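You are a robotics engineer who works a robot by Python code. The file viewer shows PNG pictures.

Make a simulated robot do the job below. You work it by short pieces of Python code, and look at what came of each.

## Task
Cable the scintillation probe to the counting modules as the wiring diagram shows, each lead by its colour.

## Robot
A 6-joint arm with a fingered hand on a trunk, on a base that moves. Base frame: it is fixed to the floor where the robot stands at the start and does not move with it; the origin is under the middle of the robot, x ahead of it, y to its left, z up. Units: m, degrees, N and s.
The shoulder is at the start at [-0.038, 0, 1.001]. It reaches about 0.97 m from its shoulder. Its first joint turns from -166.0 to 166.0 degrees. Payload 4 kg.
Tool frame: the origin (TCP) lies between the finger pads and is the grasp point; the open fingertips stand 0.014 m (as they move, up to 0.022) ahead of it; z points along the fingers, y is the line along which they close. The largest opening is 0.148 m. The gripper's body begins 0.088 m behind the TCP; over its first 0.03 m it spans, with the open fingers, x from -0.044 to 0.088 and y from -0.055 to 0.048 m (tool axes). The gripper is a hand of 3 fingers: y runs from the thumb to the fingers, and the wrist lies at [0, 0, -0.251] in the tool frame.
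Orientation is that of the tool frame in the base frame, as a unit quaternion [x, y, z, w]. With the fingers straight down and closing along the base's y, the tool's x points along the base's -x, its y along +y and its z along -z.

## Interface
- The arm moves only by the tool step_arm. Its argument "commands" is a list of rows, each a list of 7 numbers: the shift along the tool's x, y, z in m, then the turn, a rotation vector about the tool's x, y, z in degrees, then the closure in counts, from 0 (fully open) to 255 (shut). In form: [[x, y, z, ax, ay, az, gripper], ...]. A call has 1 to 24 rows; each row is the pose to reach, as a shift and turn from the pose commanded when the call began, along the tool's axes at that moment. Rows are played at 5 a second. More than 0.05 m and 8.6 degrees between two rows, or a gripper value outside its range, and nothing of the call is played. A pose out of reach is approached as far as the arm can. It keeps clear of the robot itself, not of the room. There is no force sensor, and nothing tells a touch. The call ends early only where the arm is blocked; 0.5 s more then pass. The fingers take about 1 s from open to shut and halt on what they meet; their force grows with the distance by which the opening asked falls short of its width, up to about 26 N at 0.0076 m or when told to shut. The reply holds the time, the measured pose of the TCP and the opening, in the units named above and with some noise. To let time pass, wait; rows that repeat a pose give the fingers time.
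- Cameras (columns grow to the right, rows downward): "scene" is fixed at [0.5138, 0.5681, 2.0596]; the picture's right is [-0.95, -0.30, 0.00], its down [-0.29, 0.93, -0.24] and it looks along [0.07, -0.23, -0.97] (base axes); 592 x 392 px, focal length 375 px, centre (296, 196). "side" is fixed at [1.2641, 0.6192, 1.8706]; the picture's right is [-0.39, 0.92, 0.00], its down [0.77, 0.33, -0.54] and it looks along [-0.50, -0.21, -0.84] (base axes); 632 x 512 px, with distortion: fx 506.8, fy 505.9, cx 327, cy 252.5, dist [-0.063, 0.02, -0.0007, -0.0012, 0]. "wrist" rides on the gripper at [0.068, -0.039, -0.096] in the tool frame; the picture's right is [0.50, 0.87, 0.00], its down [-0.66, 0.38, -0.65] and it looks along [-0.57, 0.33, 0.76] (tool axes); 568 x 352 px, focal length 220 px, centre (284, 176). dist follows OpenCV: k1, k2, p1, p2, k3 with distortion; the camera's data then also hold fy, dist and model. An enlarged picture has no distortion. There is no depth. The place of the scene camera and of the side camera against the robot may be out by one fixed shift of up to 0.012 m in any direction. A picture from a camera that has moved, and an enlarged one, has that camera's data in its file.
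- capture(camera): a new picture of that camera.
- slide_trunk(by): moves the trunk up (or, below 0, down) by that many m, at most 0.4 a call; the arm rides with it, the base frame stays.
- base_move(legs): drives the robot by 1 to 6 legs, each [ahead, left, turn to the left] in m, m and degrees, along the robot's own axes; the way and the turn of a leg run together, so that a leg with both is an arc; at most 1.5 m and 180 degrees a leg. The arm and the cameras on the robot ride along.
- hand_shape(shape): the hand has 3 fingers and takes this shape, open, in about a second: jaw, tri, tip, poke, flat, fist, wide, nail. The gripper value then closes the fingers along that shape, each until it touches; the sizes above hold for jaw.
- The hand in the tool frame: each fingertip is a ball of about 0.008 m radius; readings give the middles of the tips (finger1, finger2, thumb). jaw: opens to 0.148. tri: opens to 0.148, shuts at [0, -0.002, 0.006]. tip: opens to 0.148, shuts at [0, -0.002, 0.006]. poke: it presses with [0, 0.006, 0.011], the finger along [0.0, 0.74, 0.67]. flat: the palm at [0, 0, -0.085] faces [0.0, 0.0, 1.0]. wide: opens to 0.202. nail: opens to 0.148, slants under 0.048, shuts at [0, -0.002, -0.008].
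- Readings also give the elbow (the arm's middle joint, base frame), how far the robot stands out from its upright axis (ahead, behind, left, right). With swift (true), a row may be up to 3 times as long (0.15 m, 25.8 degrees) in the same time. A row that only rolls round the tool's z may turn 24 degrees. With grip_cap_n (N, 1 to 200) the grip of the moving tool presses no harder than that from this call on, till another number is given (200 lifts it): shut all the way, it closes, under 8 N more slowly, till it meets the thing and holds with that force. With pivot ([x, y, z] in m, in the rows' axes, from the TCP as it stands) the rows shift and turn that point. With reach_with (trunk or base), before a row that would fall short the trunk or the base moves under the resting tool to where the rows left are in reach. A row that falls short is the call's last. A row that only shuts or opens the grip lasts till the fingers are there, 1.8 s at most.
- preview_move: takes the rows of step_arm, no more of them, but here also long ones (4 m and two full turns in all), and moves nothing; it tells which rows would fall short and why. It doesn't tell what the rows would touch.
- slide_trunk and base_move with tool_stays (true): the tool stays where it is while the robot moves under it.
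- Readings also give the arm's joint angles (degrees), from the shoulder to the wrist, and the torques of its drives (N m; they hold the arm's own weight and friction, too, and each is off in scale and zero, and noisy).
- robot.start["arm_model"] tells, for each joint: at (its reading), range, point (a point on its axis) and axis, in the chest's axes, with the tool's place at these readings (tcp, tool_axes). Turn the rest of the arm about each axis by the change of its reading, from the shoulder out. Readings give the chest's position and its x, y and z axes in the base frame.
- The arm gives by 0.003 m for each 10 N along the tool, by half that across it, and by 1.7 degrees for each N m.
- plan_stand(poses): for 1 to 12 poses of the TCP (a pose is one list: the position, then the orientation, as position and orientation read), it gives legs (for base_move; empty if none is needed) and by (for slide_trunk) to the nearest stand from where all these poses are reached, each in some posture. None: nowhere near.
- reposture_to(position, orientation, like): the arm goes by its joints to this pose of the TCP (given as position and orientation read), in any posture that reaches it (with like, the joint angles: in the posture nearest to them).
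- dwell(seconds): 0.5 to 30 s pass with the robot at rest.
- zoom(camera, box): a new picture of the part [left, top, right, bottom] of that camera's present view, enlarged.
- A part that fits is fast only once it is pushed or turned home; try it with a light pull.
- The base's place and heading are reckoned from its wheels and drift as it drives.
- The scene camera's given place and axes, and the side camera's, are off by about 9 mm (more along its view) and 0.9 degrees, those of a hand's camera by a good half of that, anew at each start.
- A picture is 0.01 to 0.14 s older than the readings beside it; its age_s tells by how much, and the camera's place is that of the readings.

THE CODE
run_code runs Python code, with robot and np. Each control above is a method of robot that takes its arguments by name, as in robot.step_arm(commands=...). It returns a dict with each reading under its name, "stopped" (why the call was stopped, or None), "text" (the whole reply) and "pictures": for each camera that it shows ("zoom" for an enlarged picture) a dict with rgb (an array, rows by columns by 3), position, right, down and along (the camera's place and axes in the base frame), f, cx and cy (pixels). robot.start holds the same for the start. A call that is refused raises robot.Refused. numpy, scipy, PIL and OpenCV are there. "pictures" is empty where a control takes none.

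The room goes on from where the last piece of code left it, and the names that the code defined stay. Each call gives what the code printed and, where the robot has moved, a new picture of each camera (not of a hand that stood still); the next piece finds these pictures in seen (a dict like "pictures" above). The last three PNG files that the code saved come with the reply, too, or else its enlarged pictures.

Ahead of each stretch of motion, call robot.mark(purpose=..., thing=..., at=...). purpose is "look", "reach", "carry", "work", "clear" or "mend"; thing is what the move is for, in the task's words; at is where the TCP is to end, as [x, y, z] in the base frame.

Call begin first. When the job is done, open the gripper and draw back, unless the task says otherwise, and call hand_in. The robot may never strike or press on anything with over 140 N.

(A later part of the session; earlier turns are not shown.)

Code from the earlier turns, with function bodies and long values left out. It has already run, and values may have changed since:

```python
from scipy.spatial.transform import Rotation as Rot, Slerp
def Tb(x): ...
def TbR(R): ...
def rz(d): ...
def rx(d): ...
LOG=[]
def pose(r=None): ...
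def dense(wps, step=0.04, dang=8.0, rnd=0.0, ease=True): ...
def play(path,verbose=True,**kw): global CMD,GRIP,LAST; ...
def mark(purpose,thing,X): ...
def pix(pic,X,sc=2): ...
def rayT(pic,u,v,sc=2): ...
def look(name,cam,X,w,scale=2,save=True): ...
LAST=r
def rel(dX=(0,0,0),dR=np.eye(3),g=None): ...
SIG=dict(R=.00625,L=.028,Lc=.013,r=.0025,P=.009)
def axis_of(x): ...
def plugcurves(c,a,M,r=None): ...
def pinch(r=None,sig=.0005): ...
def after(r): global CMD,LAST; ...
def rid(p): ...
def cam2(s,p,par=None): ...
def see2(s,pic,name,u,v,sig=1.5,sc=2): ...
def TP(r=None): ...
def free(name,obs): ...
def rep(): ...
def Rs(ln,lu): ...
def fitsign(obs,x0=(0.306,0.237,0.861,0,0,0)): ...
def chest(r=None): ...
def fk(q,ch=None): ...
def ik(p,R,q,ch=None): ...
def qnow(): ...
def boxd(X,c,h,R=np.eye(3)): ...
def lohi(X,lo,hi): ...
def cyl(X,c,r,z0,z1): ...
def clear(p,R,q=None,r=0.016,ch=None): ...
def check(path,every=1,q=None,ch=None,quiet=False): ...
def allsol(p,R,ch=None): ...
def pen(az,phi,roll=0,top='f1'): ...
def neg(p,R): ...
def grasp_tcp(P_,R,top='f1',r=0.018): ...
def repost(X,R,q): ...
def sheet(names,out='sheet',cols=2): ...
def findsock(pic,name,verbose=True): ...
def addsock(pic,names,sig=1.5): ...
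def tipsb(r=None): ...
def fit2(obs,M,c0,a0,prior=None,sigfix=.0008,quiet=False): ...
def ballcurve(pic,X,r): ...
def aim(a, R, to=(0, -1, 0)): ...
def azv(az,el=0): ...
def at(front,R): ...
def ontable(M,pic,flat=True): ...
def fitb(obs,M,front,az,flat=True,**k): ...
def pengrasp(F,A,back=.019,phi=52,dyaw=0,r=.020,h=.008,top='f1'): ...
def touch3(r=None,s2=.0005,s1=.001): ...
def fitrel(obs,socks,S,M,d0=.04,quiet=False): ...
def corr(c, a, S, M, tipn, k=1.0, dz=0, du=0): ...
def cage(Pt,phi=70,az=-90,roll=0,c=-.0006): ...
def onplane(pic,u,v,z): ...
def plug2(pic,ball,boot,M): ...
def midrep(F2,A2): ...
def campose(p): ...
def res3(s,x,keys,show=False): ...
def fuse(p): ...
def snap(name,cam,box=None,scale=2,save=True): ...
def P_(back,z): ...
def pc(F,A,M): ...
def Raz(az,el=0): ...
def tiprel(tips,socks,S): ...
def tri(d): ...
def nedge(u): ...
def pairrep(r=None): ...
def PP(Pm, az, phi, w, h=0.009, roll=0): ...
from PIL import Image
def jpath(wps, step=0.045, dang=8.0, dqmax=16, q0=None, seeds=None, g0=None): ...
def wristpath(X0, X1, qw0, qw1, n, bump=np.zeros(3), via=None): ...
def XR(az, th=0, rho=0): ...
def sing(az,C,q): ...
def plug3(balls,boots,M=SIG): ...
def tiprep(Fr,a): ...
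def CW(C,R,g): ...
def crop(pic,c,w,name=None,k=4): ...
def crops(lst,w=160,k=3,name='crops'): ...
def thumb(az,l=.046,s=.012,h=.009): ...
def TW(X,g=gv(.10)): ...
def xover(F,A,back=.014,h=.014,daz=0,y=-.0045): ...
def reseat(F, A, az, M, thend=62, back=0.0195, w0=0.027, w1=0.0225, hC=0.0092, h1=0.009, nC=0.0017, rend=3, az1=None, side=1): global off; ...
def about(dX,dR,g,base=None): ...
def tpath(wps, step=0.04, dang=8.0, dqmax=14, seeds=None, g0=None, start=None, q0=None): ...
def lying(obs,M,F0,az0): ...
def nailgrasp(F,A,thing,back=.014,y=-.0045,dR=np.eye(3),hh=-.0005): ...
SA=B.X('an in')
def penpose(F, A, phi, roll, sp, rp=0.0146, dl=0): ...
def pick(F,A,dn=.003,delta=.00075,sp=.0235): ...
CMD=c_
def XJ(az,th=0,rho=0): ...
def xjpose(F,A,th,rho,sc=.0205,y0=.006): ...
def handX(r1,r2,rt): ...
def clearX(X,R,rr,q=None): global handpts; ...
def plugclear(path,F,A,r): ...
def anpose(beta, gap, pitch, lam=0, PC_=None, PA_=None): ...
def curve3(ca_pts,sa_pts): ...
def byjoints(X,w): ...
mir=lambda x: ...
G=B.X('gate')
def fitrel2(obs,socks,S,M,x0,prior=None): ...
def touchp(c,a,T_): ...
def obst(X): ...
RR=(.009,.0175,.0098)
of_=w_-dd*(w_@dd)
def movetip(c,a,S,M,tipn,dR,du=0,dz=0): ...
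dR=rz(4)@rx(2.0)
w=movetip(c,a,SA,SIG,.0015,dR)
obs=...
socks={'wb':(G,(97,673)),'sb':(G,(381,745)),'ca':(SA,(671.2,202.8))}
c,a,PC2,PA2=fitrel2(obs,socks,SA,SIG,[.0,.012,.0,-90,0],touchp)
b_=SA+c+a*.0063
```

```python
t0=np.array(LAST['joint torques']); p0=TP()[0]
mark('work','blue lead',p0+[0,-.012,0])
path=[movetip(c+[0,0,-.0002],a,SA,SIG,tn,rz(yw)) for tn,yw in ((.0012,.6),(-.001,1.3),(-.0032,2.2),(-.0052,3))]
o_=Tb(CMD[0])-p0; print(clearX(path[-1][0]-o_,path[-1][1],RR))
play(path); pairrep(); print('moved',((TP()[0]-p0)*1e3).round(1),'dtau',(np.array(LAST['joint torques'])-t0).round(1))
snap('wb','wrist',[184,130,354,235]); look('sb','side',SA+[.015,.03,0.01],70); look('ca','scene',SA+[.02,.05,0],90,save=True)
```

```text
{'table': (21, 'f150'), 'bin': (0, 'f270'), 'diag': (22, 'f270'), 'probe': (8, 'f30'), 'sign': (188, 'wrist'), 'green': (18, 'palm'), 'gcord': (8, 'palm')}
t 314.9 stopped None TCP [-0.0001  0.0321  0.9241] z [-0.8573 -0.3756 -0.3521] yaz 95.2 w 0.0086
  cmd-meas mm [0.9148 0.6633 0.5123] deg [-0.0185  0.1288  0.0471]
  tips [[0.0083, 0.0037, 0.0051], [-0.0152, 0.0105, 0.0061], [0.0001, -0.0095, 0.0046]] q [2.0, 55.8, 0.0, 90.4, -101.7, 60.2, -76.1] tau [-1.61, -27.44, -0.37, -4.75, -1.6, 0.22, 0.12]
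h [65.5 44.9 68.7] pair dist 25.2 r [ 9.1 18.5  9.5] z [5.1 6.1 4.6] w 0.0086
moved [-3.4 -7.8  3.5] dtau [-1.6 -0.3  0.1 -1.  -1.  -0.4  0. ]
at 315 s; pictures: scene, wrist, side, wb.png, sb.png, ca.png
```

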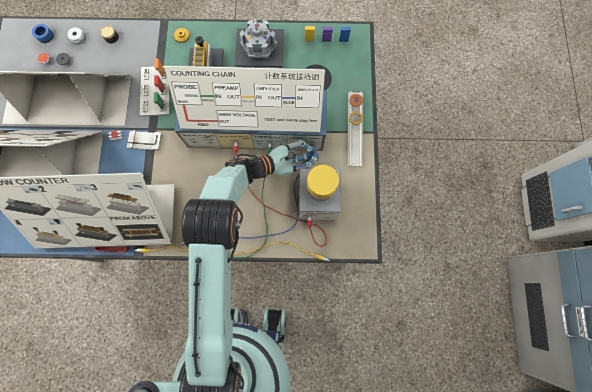

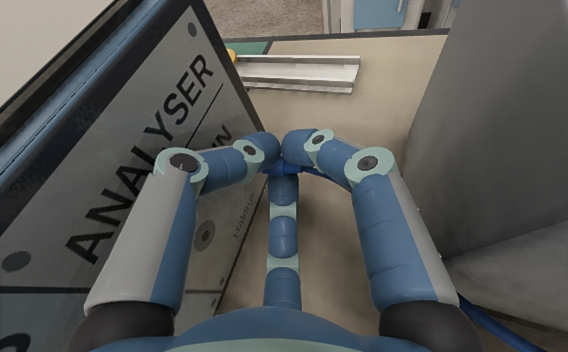

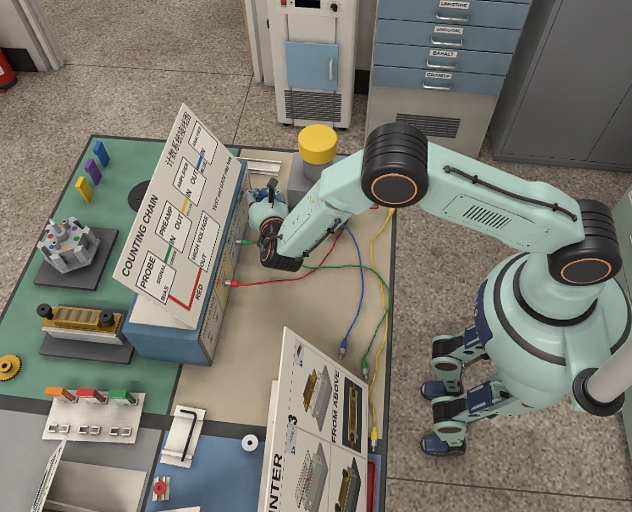

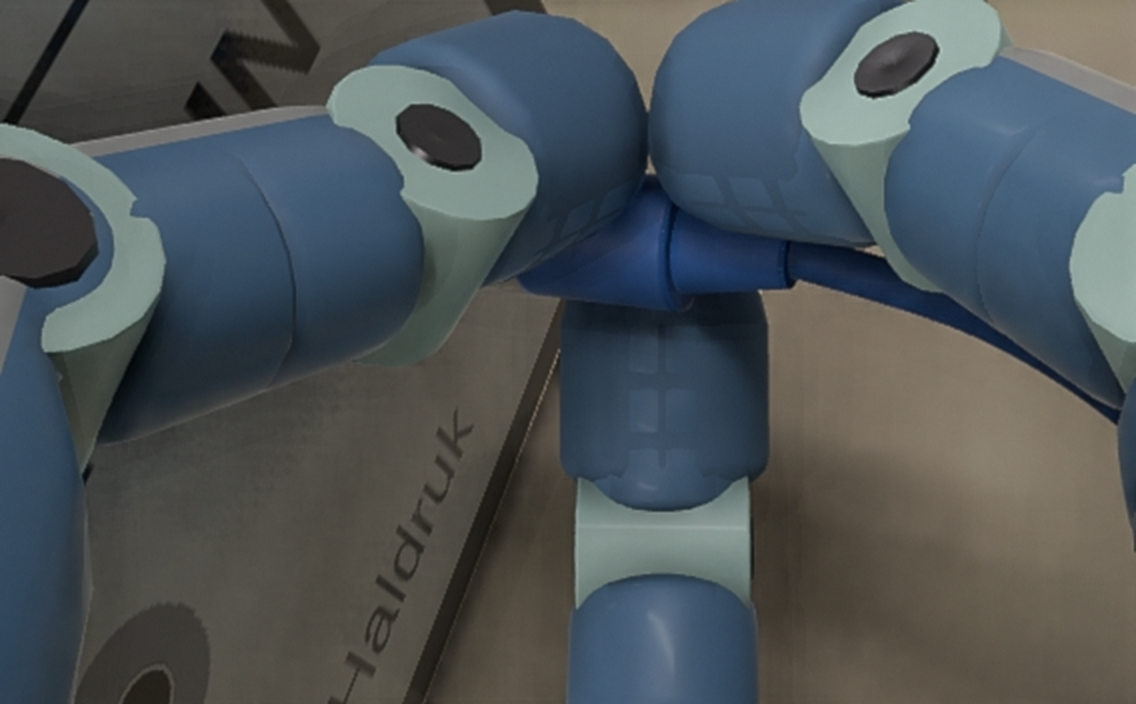

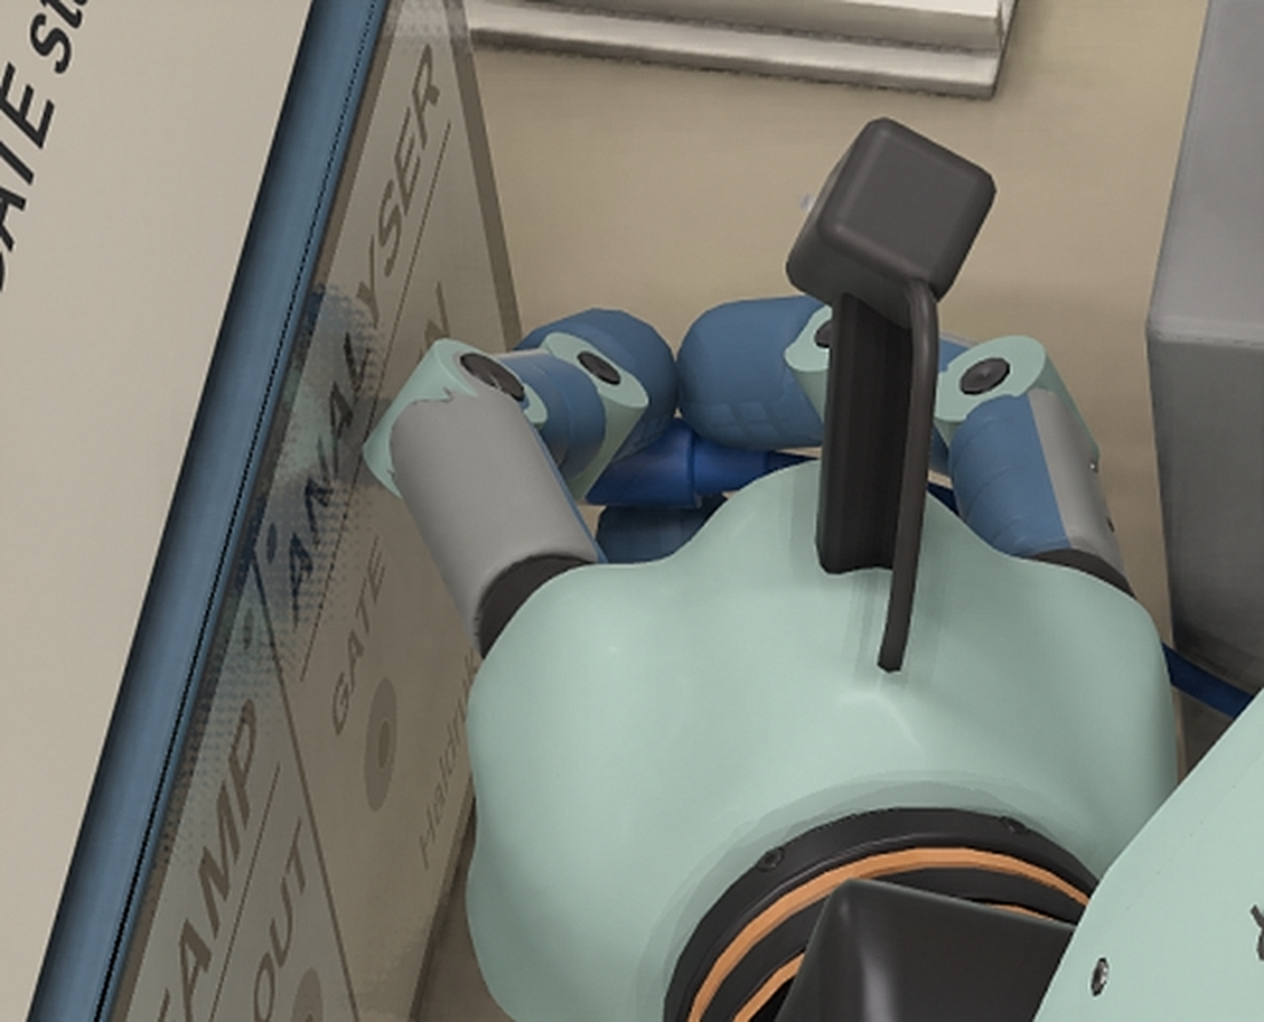

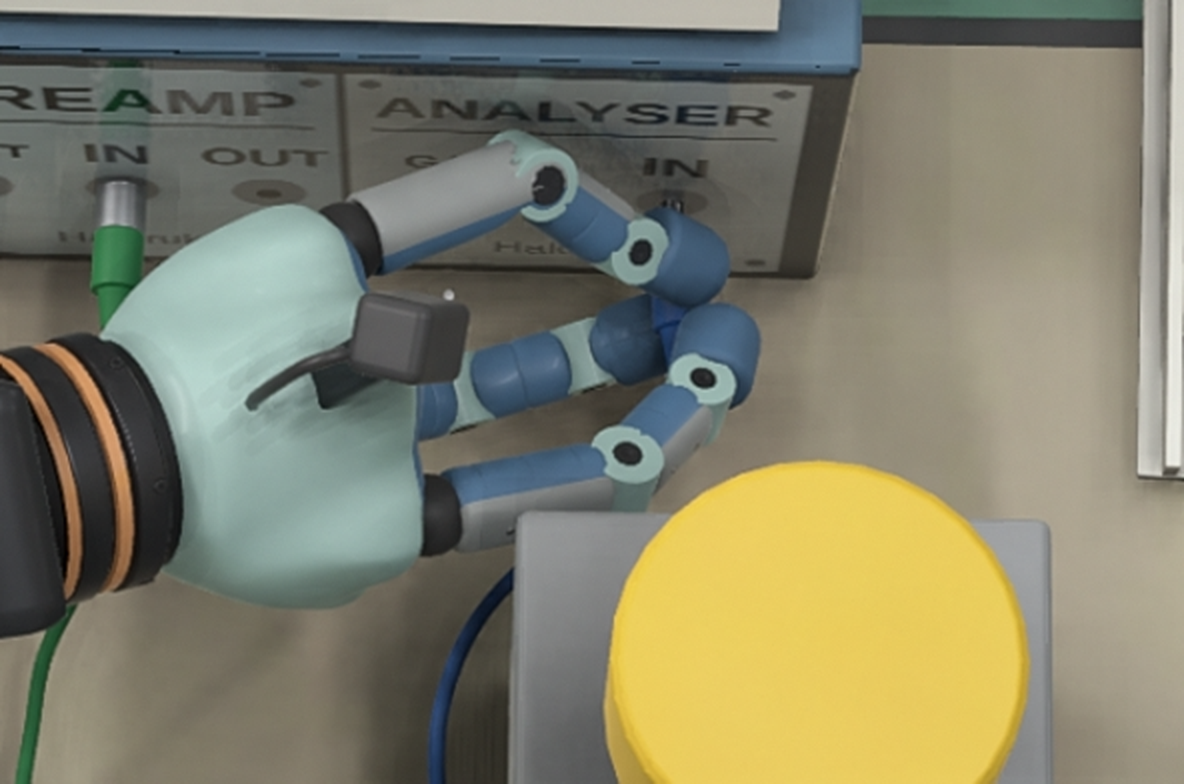

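```python
crops([('sb',(690,470)),('wb',(665,260))],w=260,k=3,name='c2'); crops([('ca',(675,215)),('ca',(675,320))],w=100,k=7,name='c1'); snap('wc','wrist',[176,212,236,249]); print(pix('wc',G).round(0))
```

```text
[586. 450.]
at 315 s; pictures: c2.png, c1.png, wc.png
```

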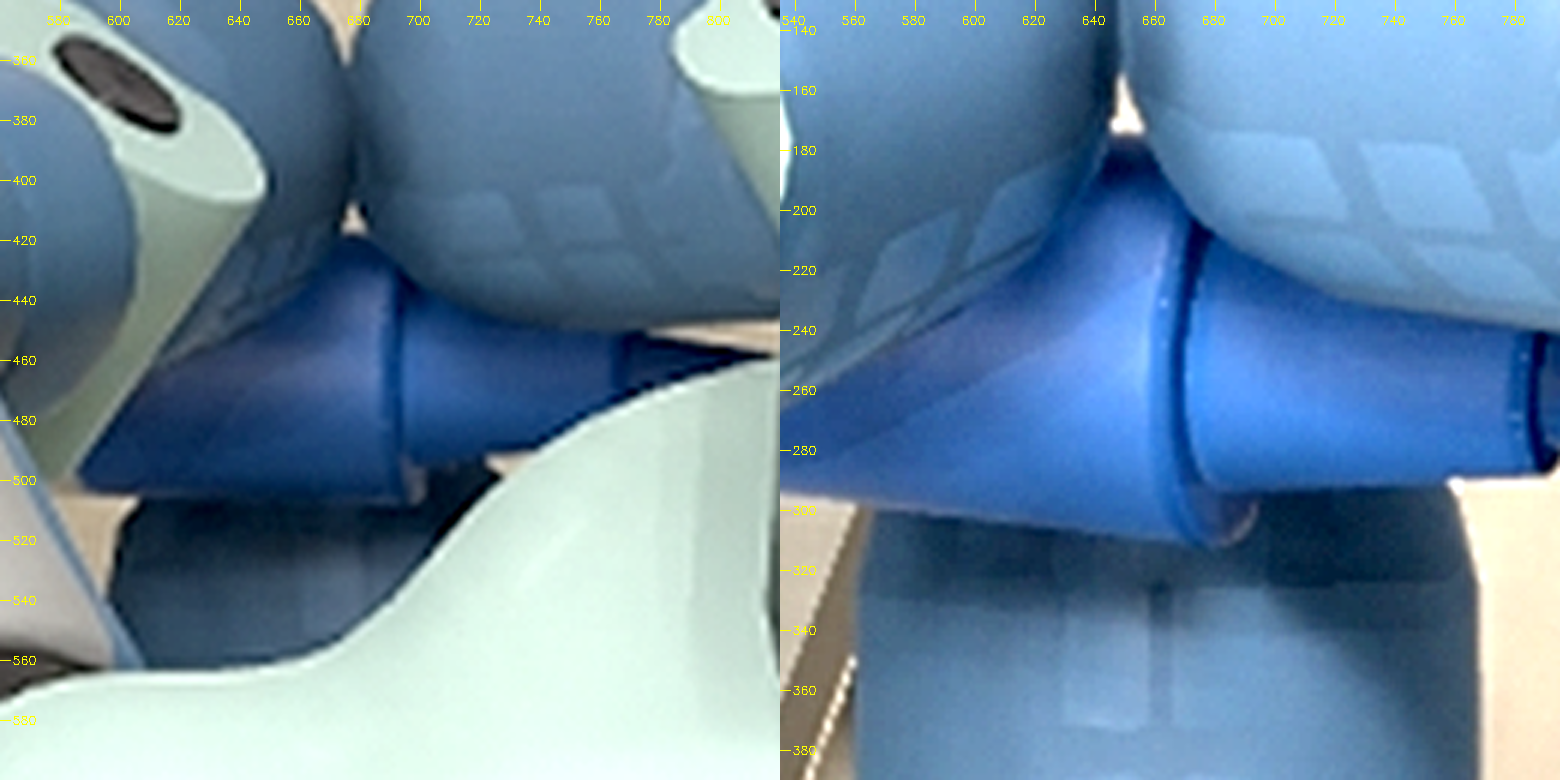

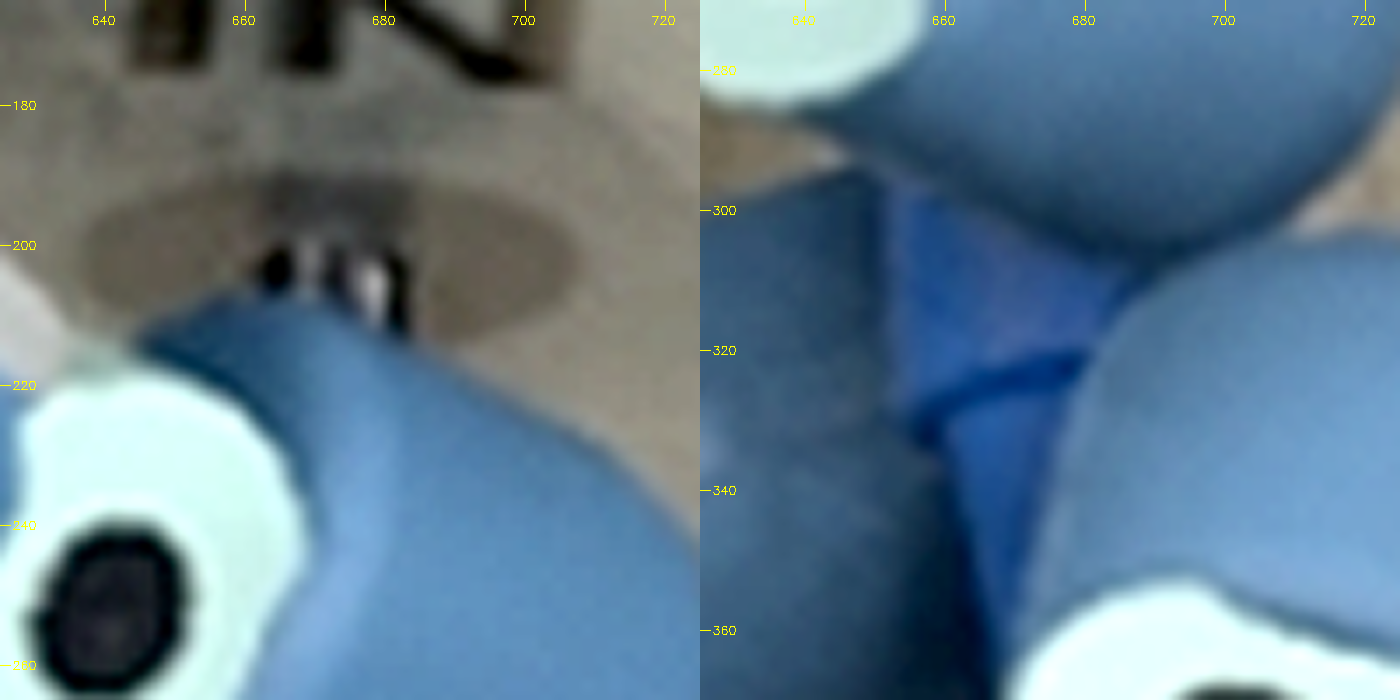

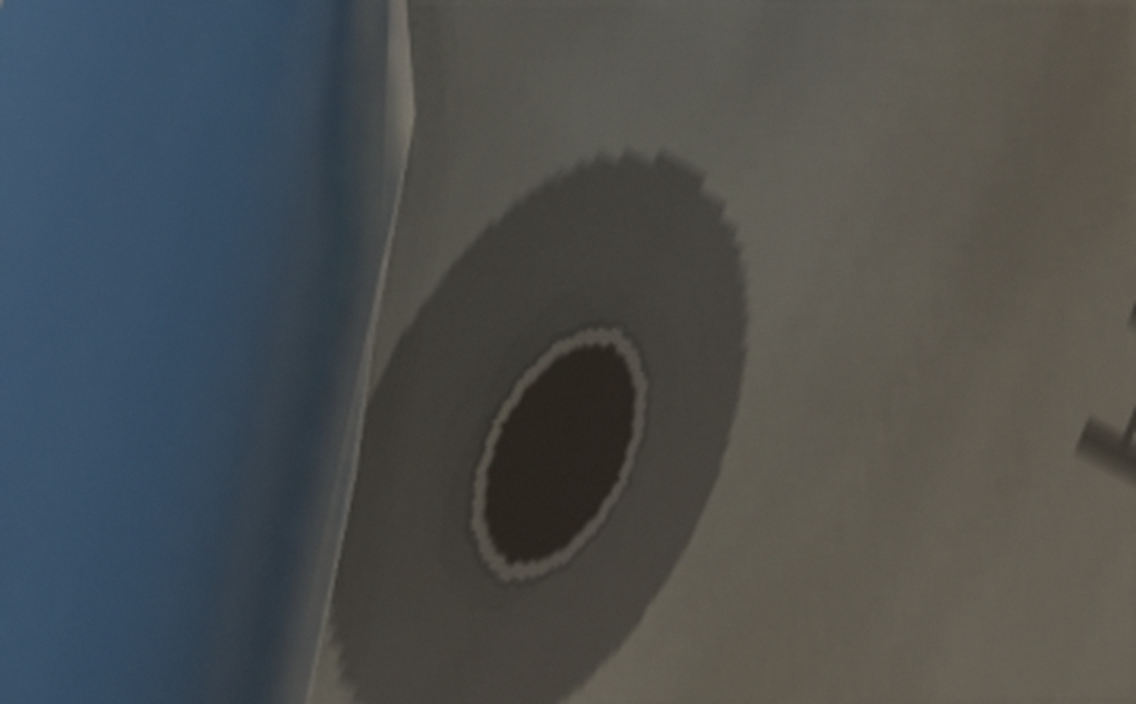

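```python
o,d=rayT('wc',560,453); uvG=pix('wb',o+d*np.linalg.norm(G-o))
obs=[('wb','body',545,295),('wb','body',660,309),('wb','body',651,175),('wb','rear',667,255),('wb','rear',672,220),('wb','rear',672,293),('wb','boot',789,260),
('sb','body',595,504),('sb','body',680,508),('sb','body',678,419),('sb','rear',693,470),('sb','boot',771,466),('ca','pin',661.5,205),('ca','pin',683.5,208),('ca','body',651.5,305),('ca','body',653,322)]
socks={'wb':(G,tuple(uvG)),'sb':(G,(381,745)),'ca':(SA,(671.2,202.8))}
def inh(c,a,T_): return touchp(c,a,T_)+list((c-a*c[1]/a[1])[[0,2]]/.0004)
c,a,PC2,PA2=fitrel2(obs,socks,SA,SIG,[.0,.006,.0,-88,0],inh)
print('knuckle',tri({'sb':(365,450),'ca':(497,141)}),tri({'sb':(437,342),'ca':(522,131)}))
```

```text
rel front [-0.7  6.5  0.6] tip [-0.1 -2.2  0.5] az -86.2 el -0.4 sd [0.2 0.2 0.4 0.5 1. ] offs {'wb': array([-0.3,  0.6, -0.4]), 'sb': array([ 0.1, -0.6,  0.1]), 'ca': array([-0.6, -0.6,  0.3])}
 res [-1.2 -1.3 -0.2 -0.3 -0.3 -1.8 -1.6  3.4 -0.3 -0.5 -0.  -1.2 -0.7 -0.3  0.7  0.1  0.6  0.5  0.8  0.4 -1.5  1.2 -0.6  1.4]
 tool [-19.2 -13.8  13.7] [-0.566 -0.76   0.32 ] to z 71.4
   f1 along -31.6 toward tips 1.5 lateral 11.6;   f2 along -23.1 toward tips -0.3 lateral -11.3;   th along -17.1 toward tips -3.9 lateral 12.9;
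knuckle (array([0.0435, 0.0054, 0.9673]), [np.float64(1.3), np.float64(1.3)]) (array([0.0381, 0.0133, 0.9855]), [np.float64(1.7), np.float64(1.7)])
at 315 s; pictures: none, as the robot has not moved
```

```python
p,R=TP(); Kx=np.cross([0,-1,0],R[:,2]); Kx/=np.linalg.norm(Kx); Kx*=np.sign(Kx[2]); print(Kx)
piv=SA+c-a*.023; Xc,Rc=Tb(CMD[0]),TbR(CMD[1])
def lev(ang,d):
    dR=Rot.from_rotvec(Kx*np.radians(ang)).as_matrix(); return (Xc+(piv+dR@(p-piv)-p)+np.array(d),dR@Rc,255)
s1=[lev(1.2,[.0009,-.0005,-.0003]),lev(2.5,[.0018,-.001,-.0006])]
s2=[lev(3.2,[.0019,-.003,-.0006]),lev(3.9,[.002,-.005,-.0006]),lev(4.6,[.002,-.007,-.0006])]
o_=Xc-p
for w in s1+s2: c_=clearX(w[0]-o_,w[1],RR); print(c_['bin'],c_['probe'])
play(s1,verbose=False); play(s2,grip_cap_n=12); pairrep(); print('moved',((TP()[0]-p)*1e3).round(1),'dtau',(np.array(LAST['joint torques'])-t0).round(1))
snap('wb','wrist',[184,130,354,235]); look('sb','side',SA+[.015,.03,0.01],70); look('ca','scene',SA+[.02,.05,0],90,save=True)
```

```text
[-0.3799 -0.      0.925 ]
(1, 'f270') (6, 'f30')
(2, 'f270') (5, 'f30')
(1, 'f270') (6, 'f30')
(0, 'f270') (7, 'f30')
(-1, 'f270') (8, 'f30')
t 316.6 stopped None TCP [0.0013 0.0281 0.9224] z [-0.8272 -0.4458 -0.342 ] yaz 99.4 w 0.0097
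  cmd-meas mm [ 1.2223 -1.8637  1.5192] deg [-0.2805  0.1655  0.1397]
  tips [[0.0061, 0.0041, 0.0041], [-0.013, 0.0111, 0.0058], [0.0, -0.0068, 0.003]] q [2.6, 55.2, 0.0, 93.2, -108.4, 59.0, -71.2] tau [-2.99, -28.3, -0.19, -6.12, -2.6, 0.05, 0.16]
h [62.3 44.4 65.9] pair dist 22.3 r [ 7.3 17.1  6.8] z [4.1 5.8 3. ] w 0.0097
moved [ 1.  -4.2 -0.9] dtau [-3.  -1.1  0.3 -2.4 -2.  -0.5  0. ]
at 317 s; pictures: scene, wrist, side, wb.png, sb.png, ca.png
```

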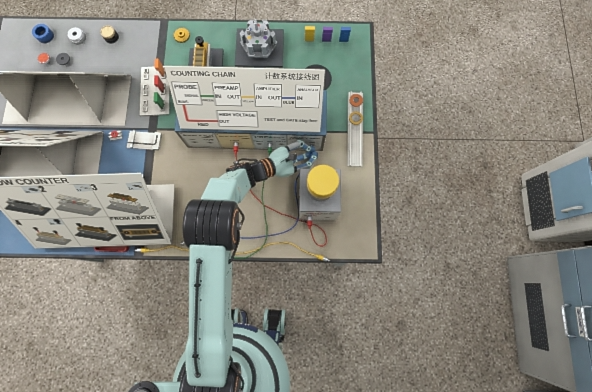

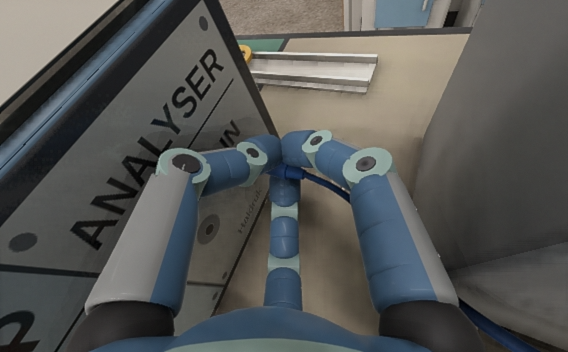

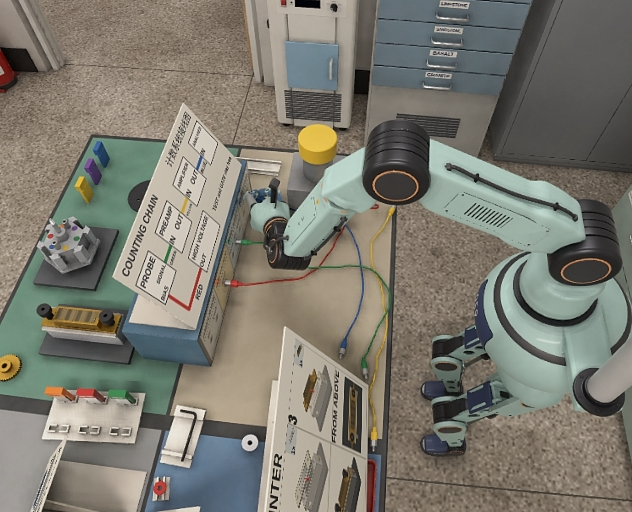

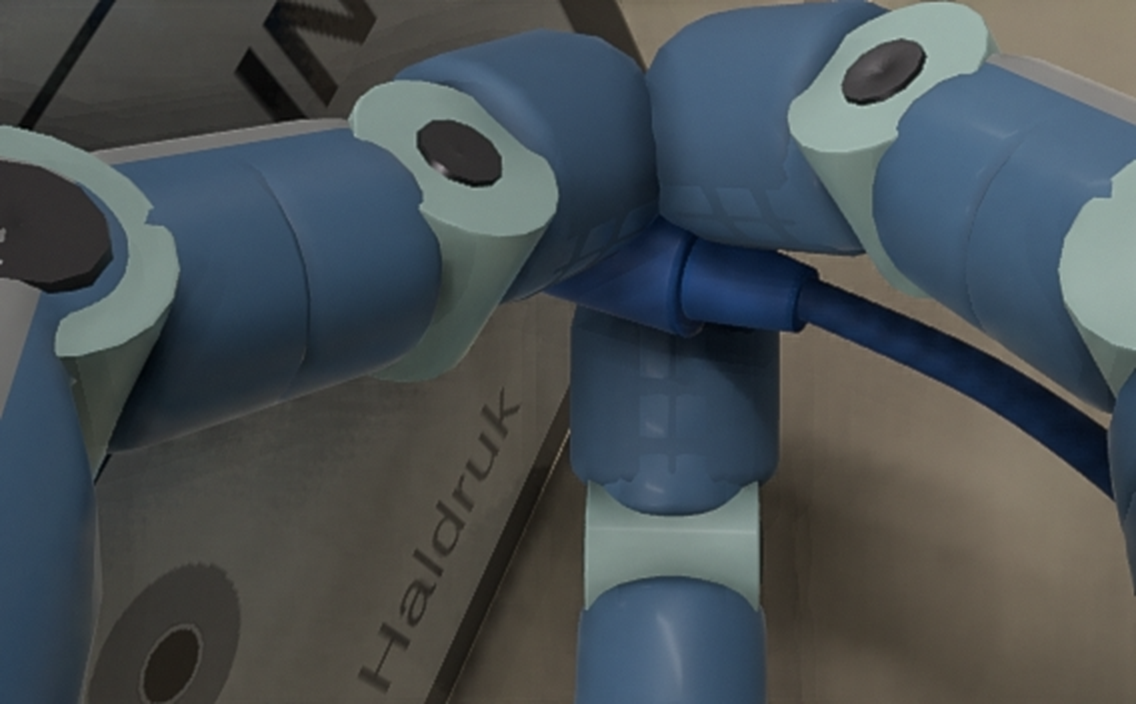

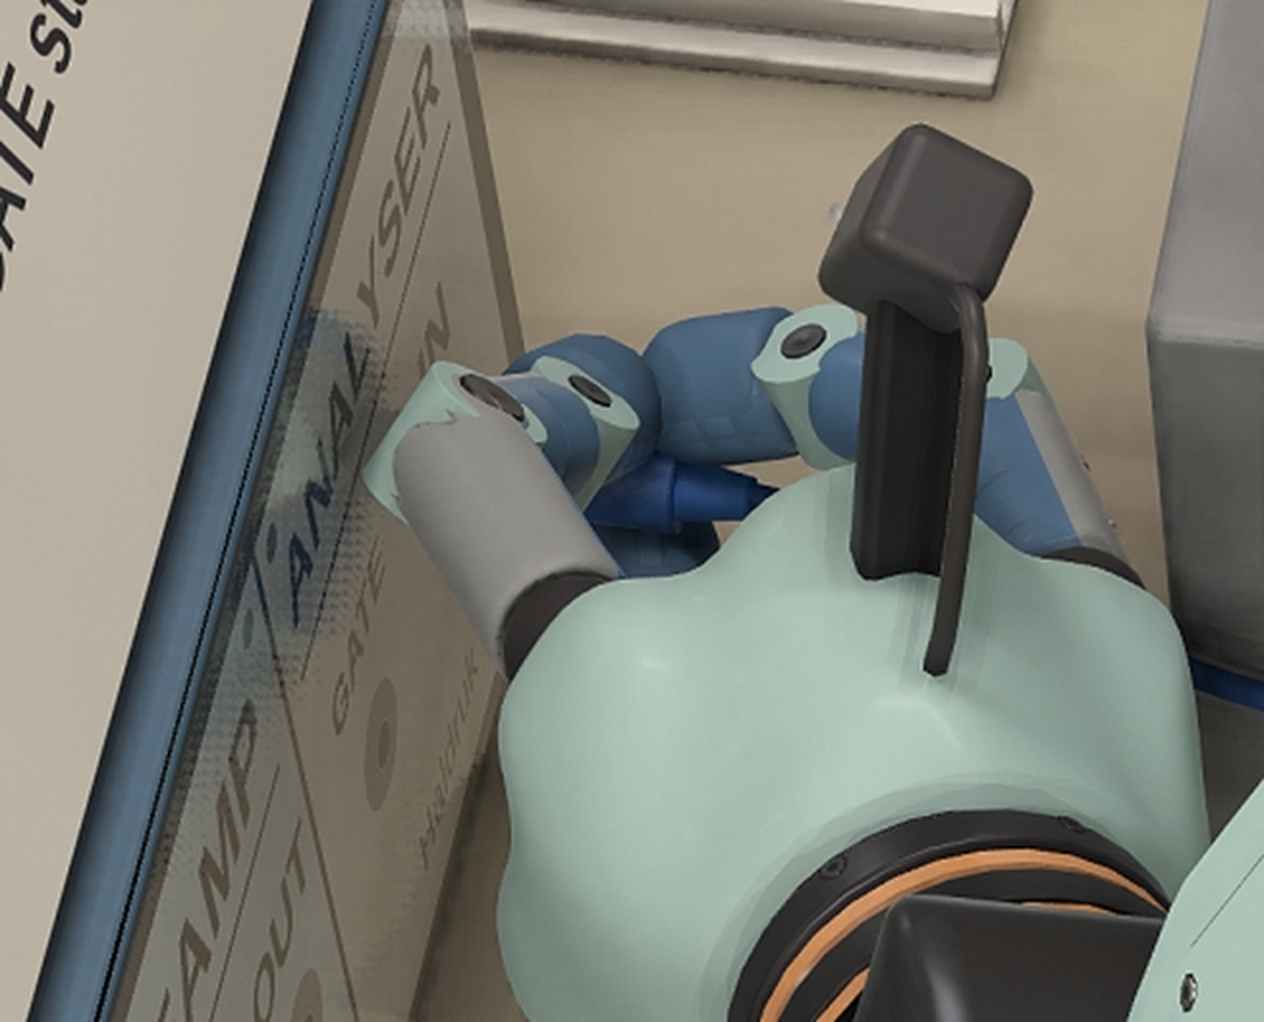

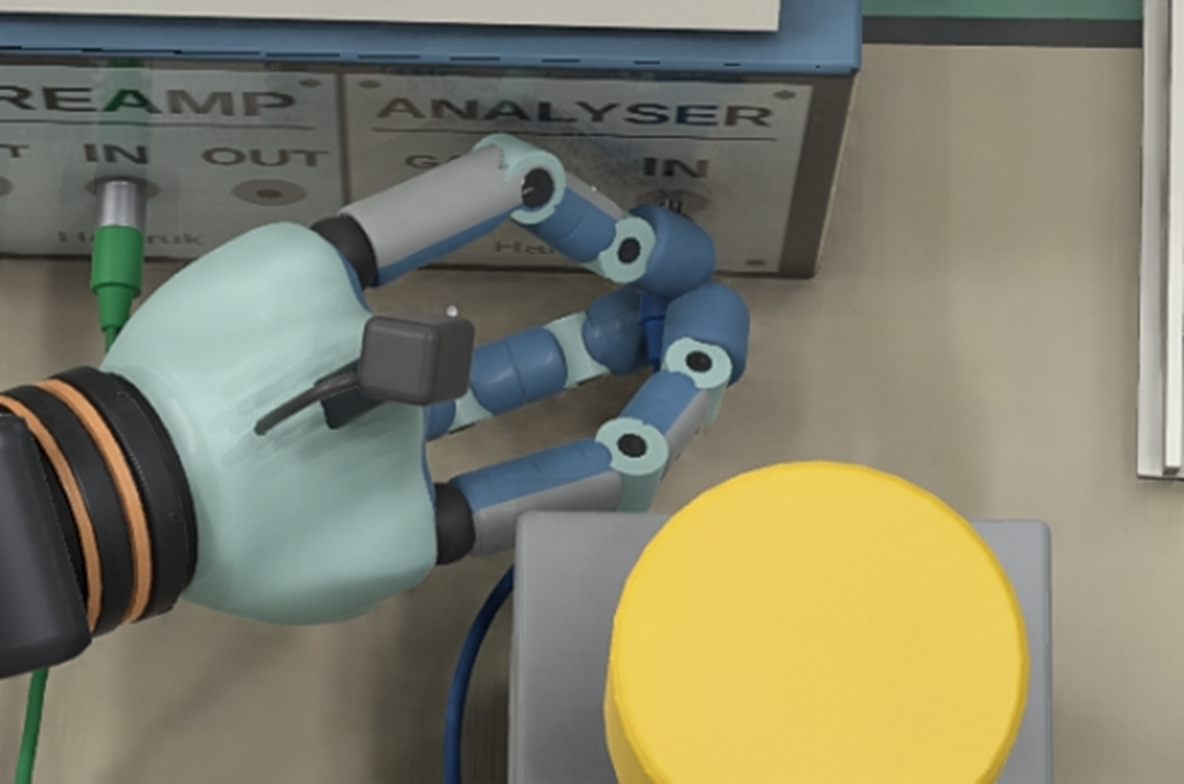

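```python
import inspect
snap('wb','wrist',[184,130,354,235]); look('sb','side',SA+[.015,.03,.01],70); look('ca','scene',SA+[.02,.05,0],90)
```

```text
at 317 s; pictures: wb.png, sb.png, ca.png
```

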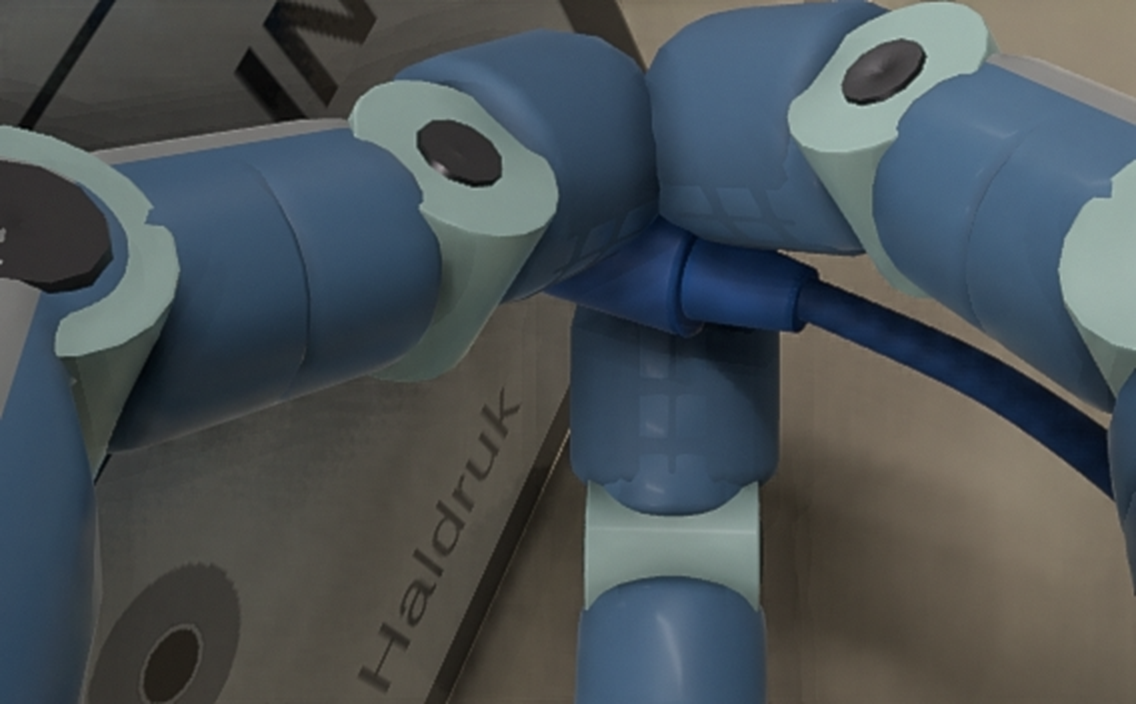

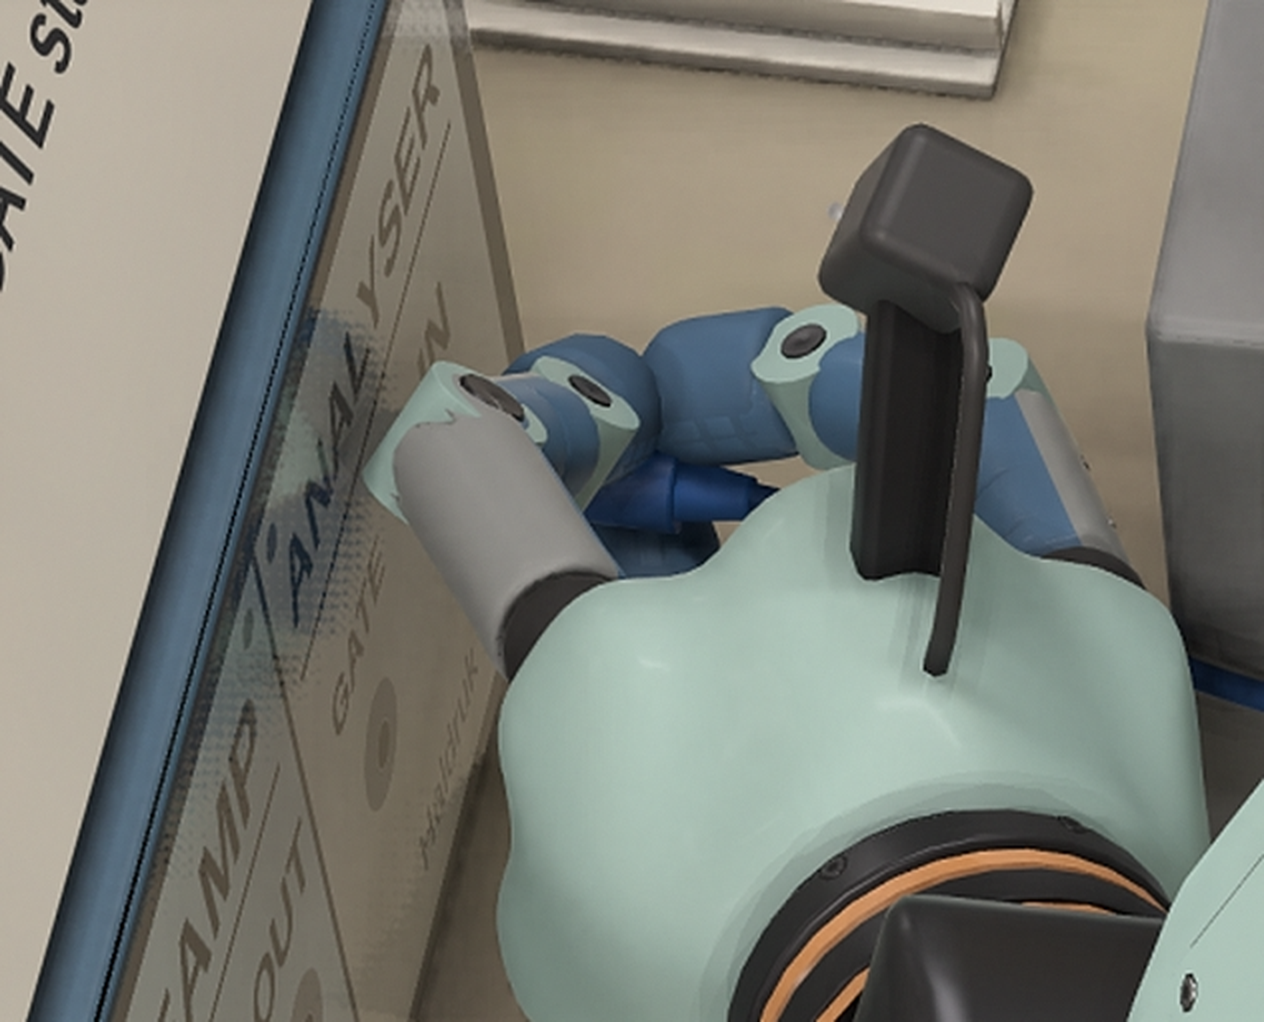

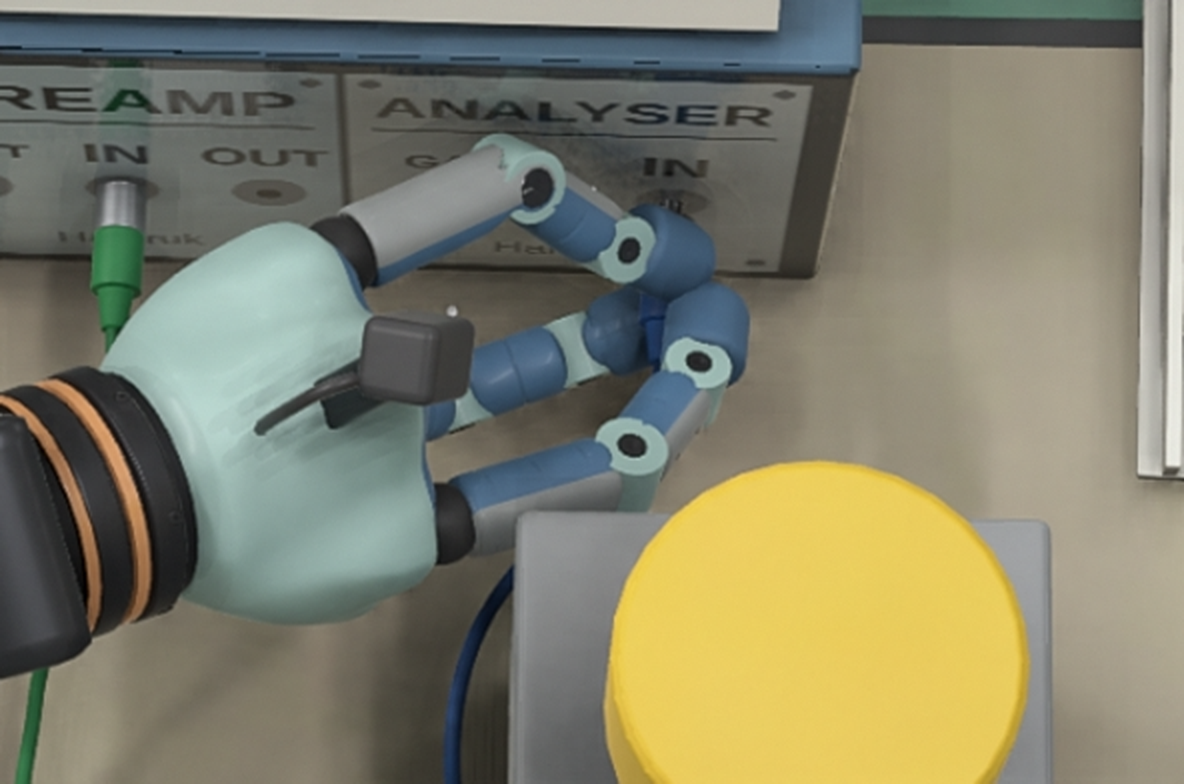

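```python
crops([('wb',(690,280)),('sb',(680,495)),('ca',(665,270))],w=280,k=2,name='crops')
Image.fromarray(crop('ca',(668,205),90,k=8)).save('c2.png')
```

```text
at 317 s; pictures: crops.png, c2.png
```

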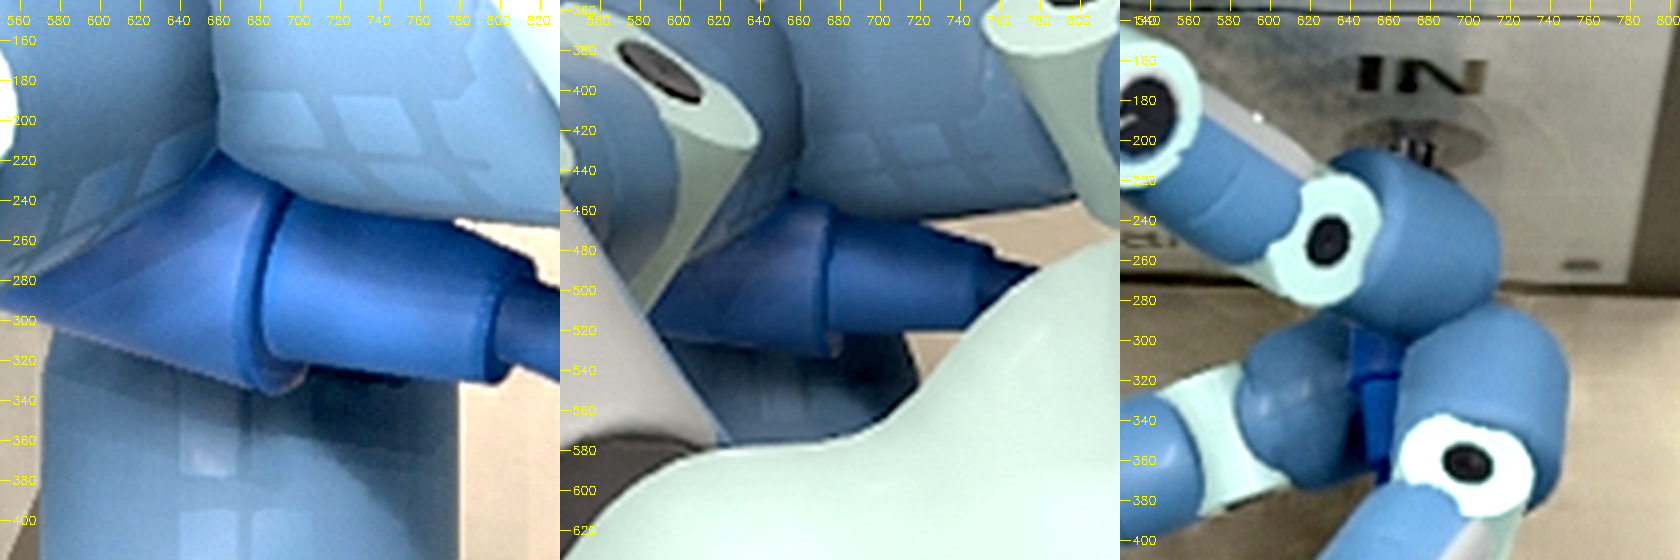

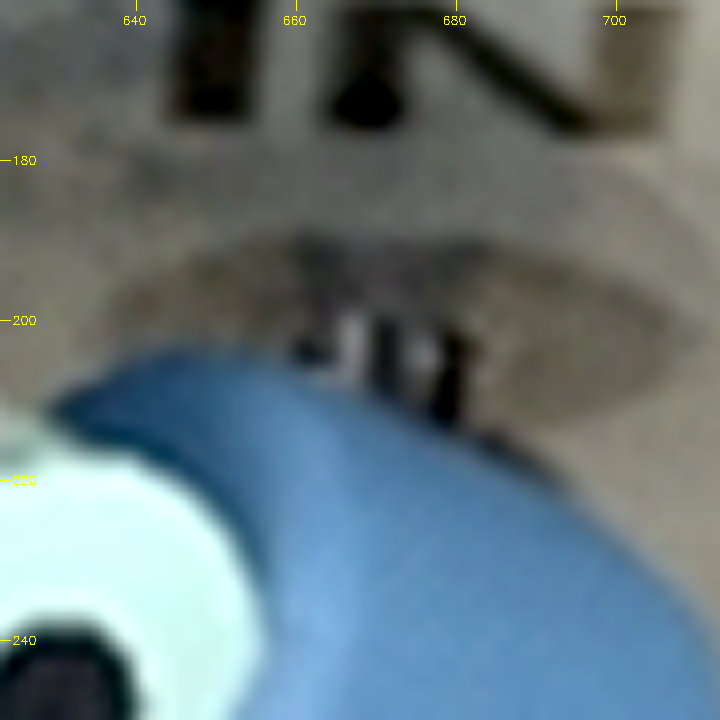

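```python
obs=[('wb','body',580,303.5),('wb','body',660,329),('wb','rear',677,290),('wb','boot',805,300),
     ('sb','body',610,525.5),('sb','body',665,532),('sb','rear',673.5,495),('sb','boot',756,498),
     ('ca','body',640.5,305),('ca','rear',656,318),('ca','pin',682.5,208)]
socks={'wb':(G,(171,665)),'sb':(G,(381,745)),'ca':(SA,(671.2,202.8))}
c,a,ct,at_=fitrel2(obs,socks,SA,SIG,[0,.004,0,-93,0],inh)
print(SIG)
p,R=TP(); print(p,R); print(tipsb()-SA)
for L in LOG[-6:]: print(L['clock'],Tb(pose(L)[0]).round(4),L['joint torques'],L['fingertips'])
try: print(RR)
except Exception as e: print(e)
```

```text
rel front [ 0.   4.8 -0.1] tip [-0.4 -4.   0. ] az -92.5 el 0.6 sd [0.2 0.3 0.3 0.6 1. ] offs {'wb': array([-0.6, -0.1,  0.1]), 'sb': array([ 0.1, -0.6,  0.1]), 'ca': array([-0.6, -0.6,  0.3])}
 res [ 0.   0.2 -0.5 -0.3  2.6 -0.8  0.5  0.1 -1.  -0.  -0.7  0.2 -0.4 -0.1  0.6 -3.2 -0.9 -0.4 -0. ]
 tool [-16.4 -12.2  15.6] [-0.477 -0.737  0.478] to z 61.4
   f1 along -28.2 toward tips 2.3 lateral 10.1;   f2 along -23.5 toward tips 1.6 lateral -9.8;   th along -17.8 toward tips -4.7 lateral 10.9;
{'R': 0.00625, 'L': 0.0272, 'Lc': 0.012, 'r': 0.0025, 'P': 0.0088}
[0.0025 0.029  0.9218] [[-0.5484 -0.1225 -0.8272]
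 [ 0.5078  0.7372 -0.4458]
 [ 0.6644 -0.6645 -0.342 ]]
[[-0.0048  0.0333  0.008 ]
 [ 0.0034  0.028  -0.0099]
 [ 0.0008  0.0227  0.0116]]
309.7 [0.0405 0.139  1.0108] [3.35, -15.3, -0.43, -2.1, 0.52, 0.02, 0.04] [[0.008, 0.0023, 0.0051], [-0.0153, 0.0082, 0.0058], [-0.0001, -0.0101, 0.0051]]
313.0 [0.0091 0.0405 0.9218] [-1.05, -27.37, -0.47, -4.0, -0.61, 0.56, 0.09] [[0.008, 0.0023, 0.0051], [-0.016, 0.0078, 0.0073], [-0.0001, -0.0101, 0.0051]]
313.7 [0.0033 0.0399 0.9206] [-0.01, -27.17, -0.5, -3.77, -0.55, 0.57, 0.12] [[0.0083, 0.0037, 0.0051], [-0.0147, 0.0093, 0.0066], [-0.0001, -0.0101, 0.0051]]
314.9 [0.0004 0.0323 0.9233] [-1.61, -27.44, -0.37, -4.75, -1.6, 0.22, 0.12] [[0.0083, 0.0037, 0.0051], [-0.0152, 0.0105, 0.0061], [0.0001, -0.0095, 0.0046]]
315.6 [0.0022 0.0321 0.9232] [-2.65, -26.93, -0.2, -4.96, -1.83, 0.08, 0.1] [[0.0083, 0.0037, 0.0051], [-0.0151, 0.0087, 0.0059], [-0.0005, -0.0089, 0.0041]]
316.6 [0.0025 0.029  0.9218] [-2.99, -28.3, -0.19, -6.12, -2.6, 0.05, 0.16] [[0.0061, 0.0041, 0.0041], [-0.013, 0.0111, 0.0058], [0.0, -0.0068, 0.003]]
(0.009, 0.0175, 0.0098)
at 317 s; pictures: none, as the robot has not moved
```

```python
p,R=TP(); Xc,Rc=Tb(CMD[0]),TbR(CMD[1]); piv=SA+c-a*.024
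Kx=np.cross(a,R[:,2]); Kx/=np.linalg.norm(Kx); print(Kx,piv)
def lev(ang,d):
    dR=Rot.from_rotvec(Kx*np.radians(ang)).as_matrix(); return (Xc+(piv+dR@(p-piv)-p)+np.array(d),dR@Rc,255)
q=qnow()
print('now',clearX(p,R,RR,q))
for ang in (-2,-4,-6,2):
    for dn in (-.005,-.007):
        dR=Rot.from_rotvec(Kx*np.radians(ang)).as_matrix(); X=piv+dR@(p-piv)+[0,dn,0]; R2=dR@R
        print(ang,dn,'alpha %.1f'%np.degrees(np.arccos(-R2[1,2])),clearX(X,R2,RR,None))
```

```text
[ 0.394  -0.0262 -0.9187] [0.0011 0.0287 0.9134]
now {'table': (22, 'f150'), 'bin': (1, 'f270'), 'diag': (22, 'f270'), 'probe': (5, 'f30'), 'sign': (169, 'fore'), 'green': (22, 'palm'), 'gcord': (10, 'palm')}
-2 -0.005 alpha 61.5 {'table': (22, 'f150'), 'bin': (-1, 'f270'), 'diag': (21, 'f270'), 'probe': (7, 'f30'), 'sign': (191, 'wrist'), 'green': (22, 'palm'), 'gcord': (10, 'palm')}
-2 -0.007 alpha 61.5 {'table': (22, 'f150'), 'bin': (-3, 'f270'), 'diag': (20, 'f270'), 'probe': (9, 'f30'), 'sign': (192, 'wrist'), 'green': (21, 'palm'), 'gcord': (10, 'palm')}
-4 -0.005 alpha 59.5 {'table': (21, 'f150'), 'bin': (1, 'f270'), 'diag': (22, 'f270'), 'probe': (5, 'f30'), 'sign': (192, 'wrist'), 'green': (24, 'palm'), 'gcord': (12, 'palm')}
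-4 -0.007 alpha 59.5 {'table': (21, 'f150'), 'bin': (-1, 'f270'), 'diag': (21, 'f270'), 'probe': (7, 'f30'), 'sign': (193, 'wrist'), 'green': (23, 'palm'), 'gcord': (11, 'palm')}
-6 -0.005 alpha 57.5 {'table': (21, 'f150'), 'bin': (3, 'f270'), 'diag': (23, 'f270'), 'probe': (3, 'f30'), 'sign': (194, 'wrist'), 'green': (27, 'palm'), 'gcord': (13, 'palm')}
-6 -0.007 alpha 57.5 {'table': (21, 'f150'), 'bin': (1, 'f270'), 'diag': (22, 'f270'), 'probe': (5, 'f30'), 'sign': (195, 'wrist'), 'green': (25, 'palm'), 'gcord': (13, 'palm')}
2 -0.005 alpha 65.5 {'table': (22, 'f150'), 'bin': (-6, 'f270'), 'diag': (19, 'f270'), 'probe': (12, 'f30'), 'sign': (190, 'wrist'), 'green': (16, 'palm'), 'gcord': (8, 'palm')}
2 -0.007 alpha 65.5 {'table': (22, 'f150'), 'bin': (-8, 'f270'), 'diag': (18, 'f270'), 'probe': (14, 'f30'), 'sign': (191, 'wrist'), 'green': (15, 'palm'), 'gcord': (8, 'palm')}
at 317 s; pictures: none, as the robot has not moved
```

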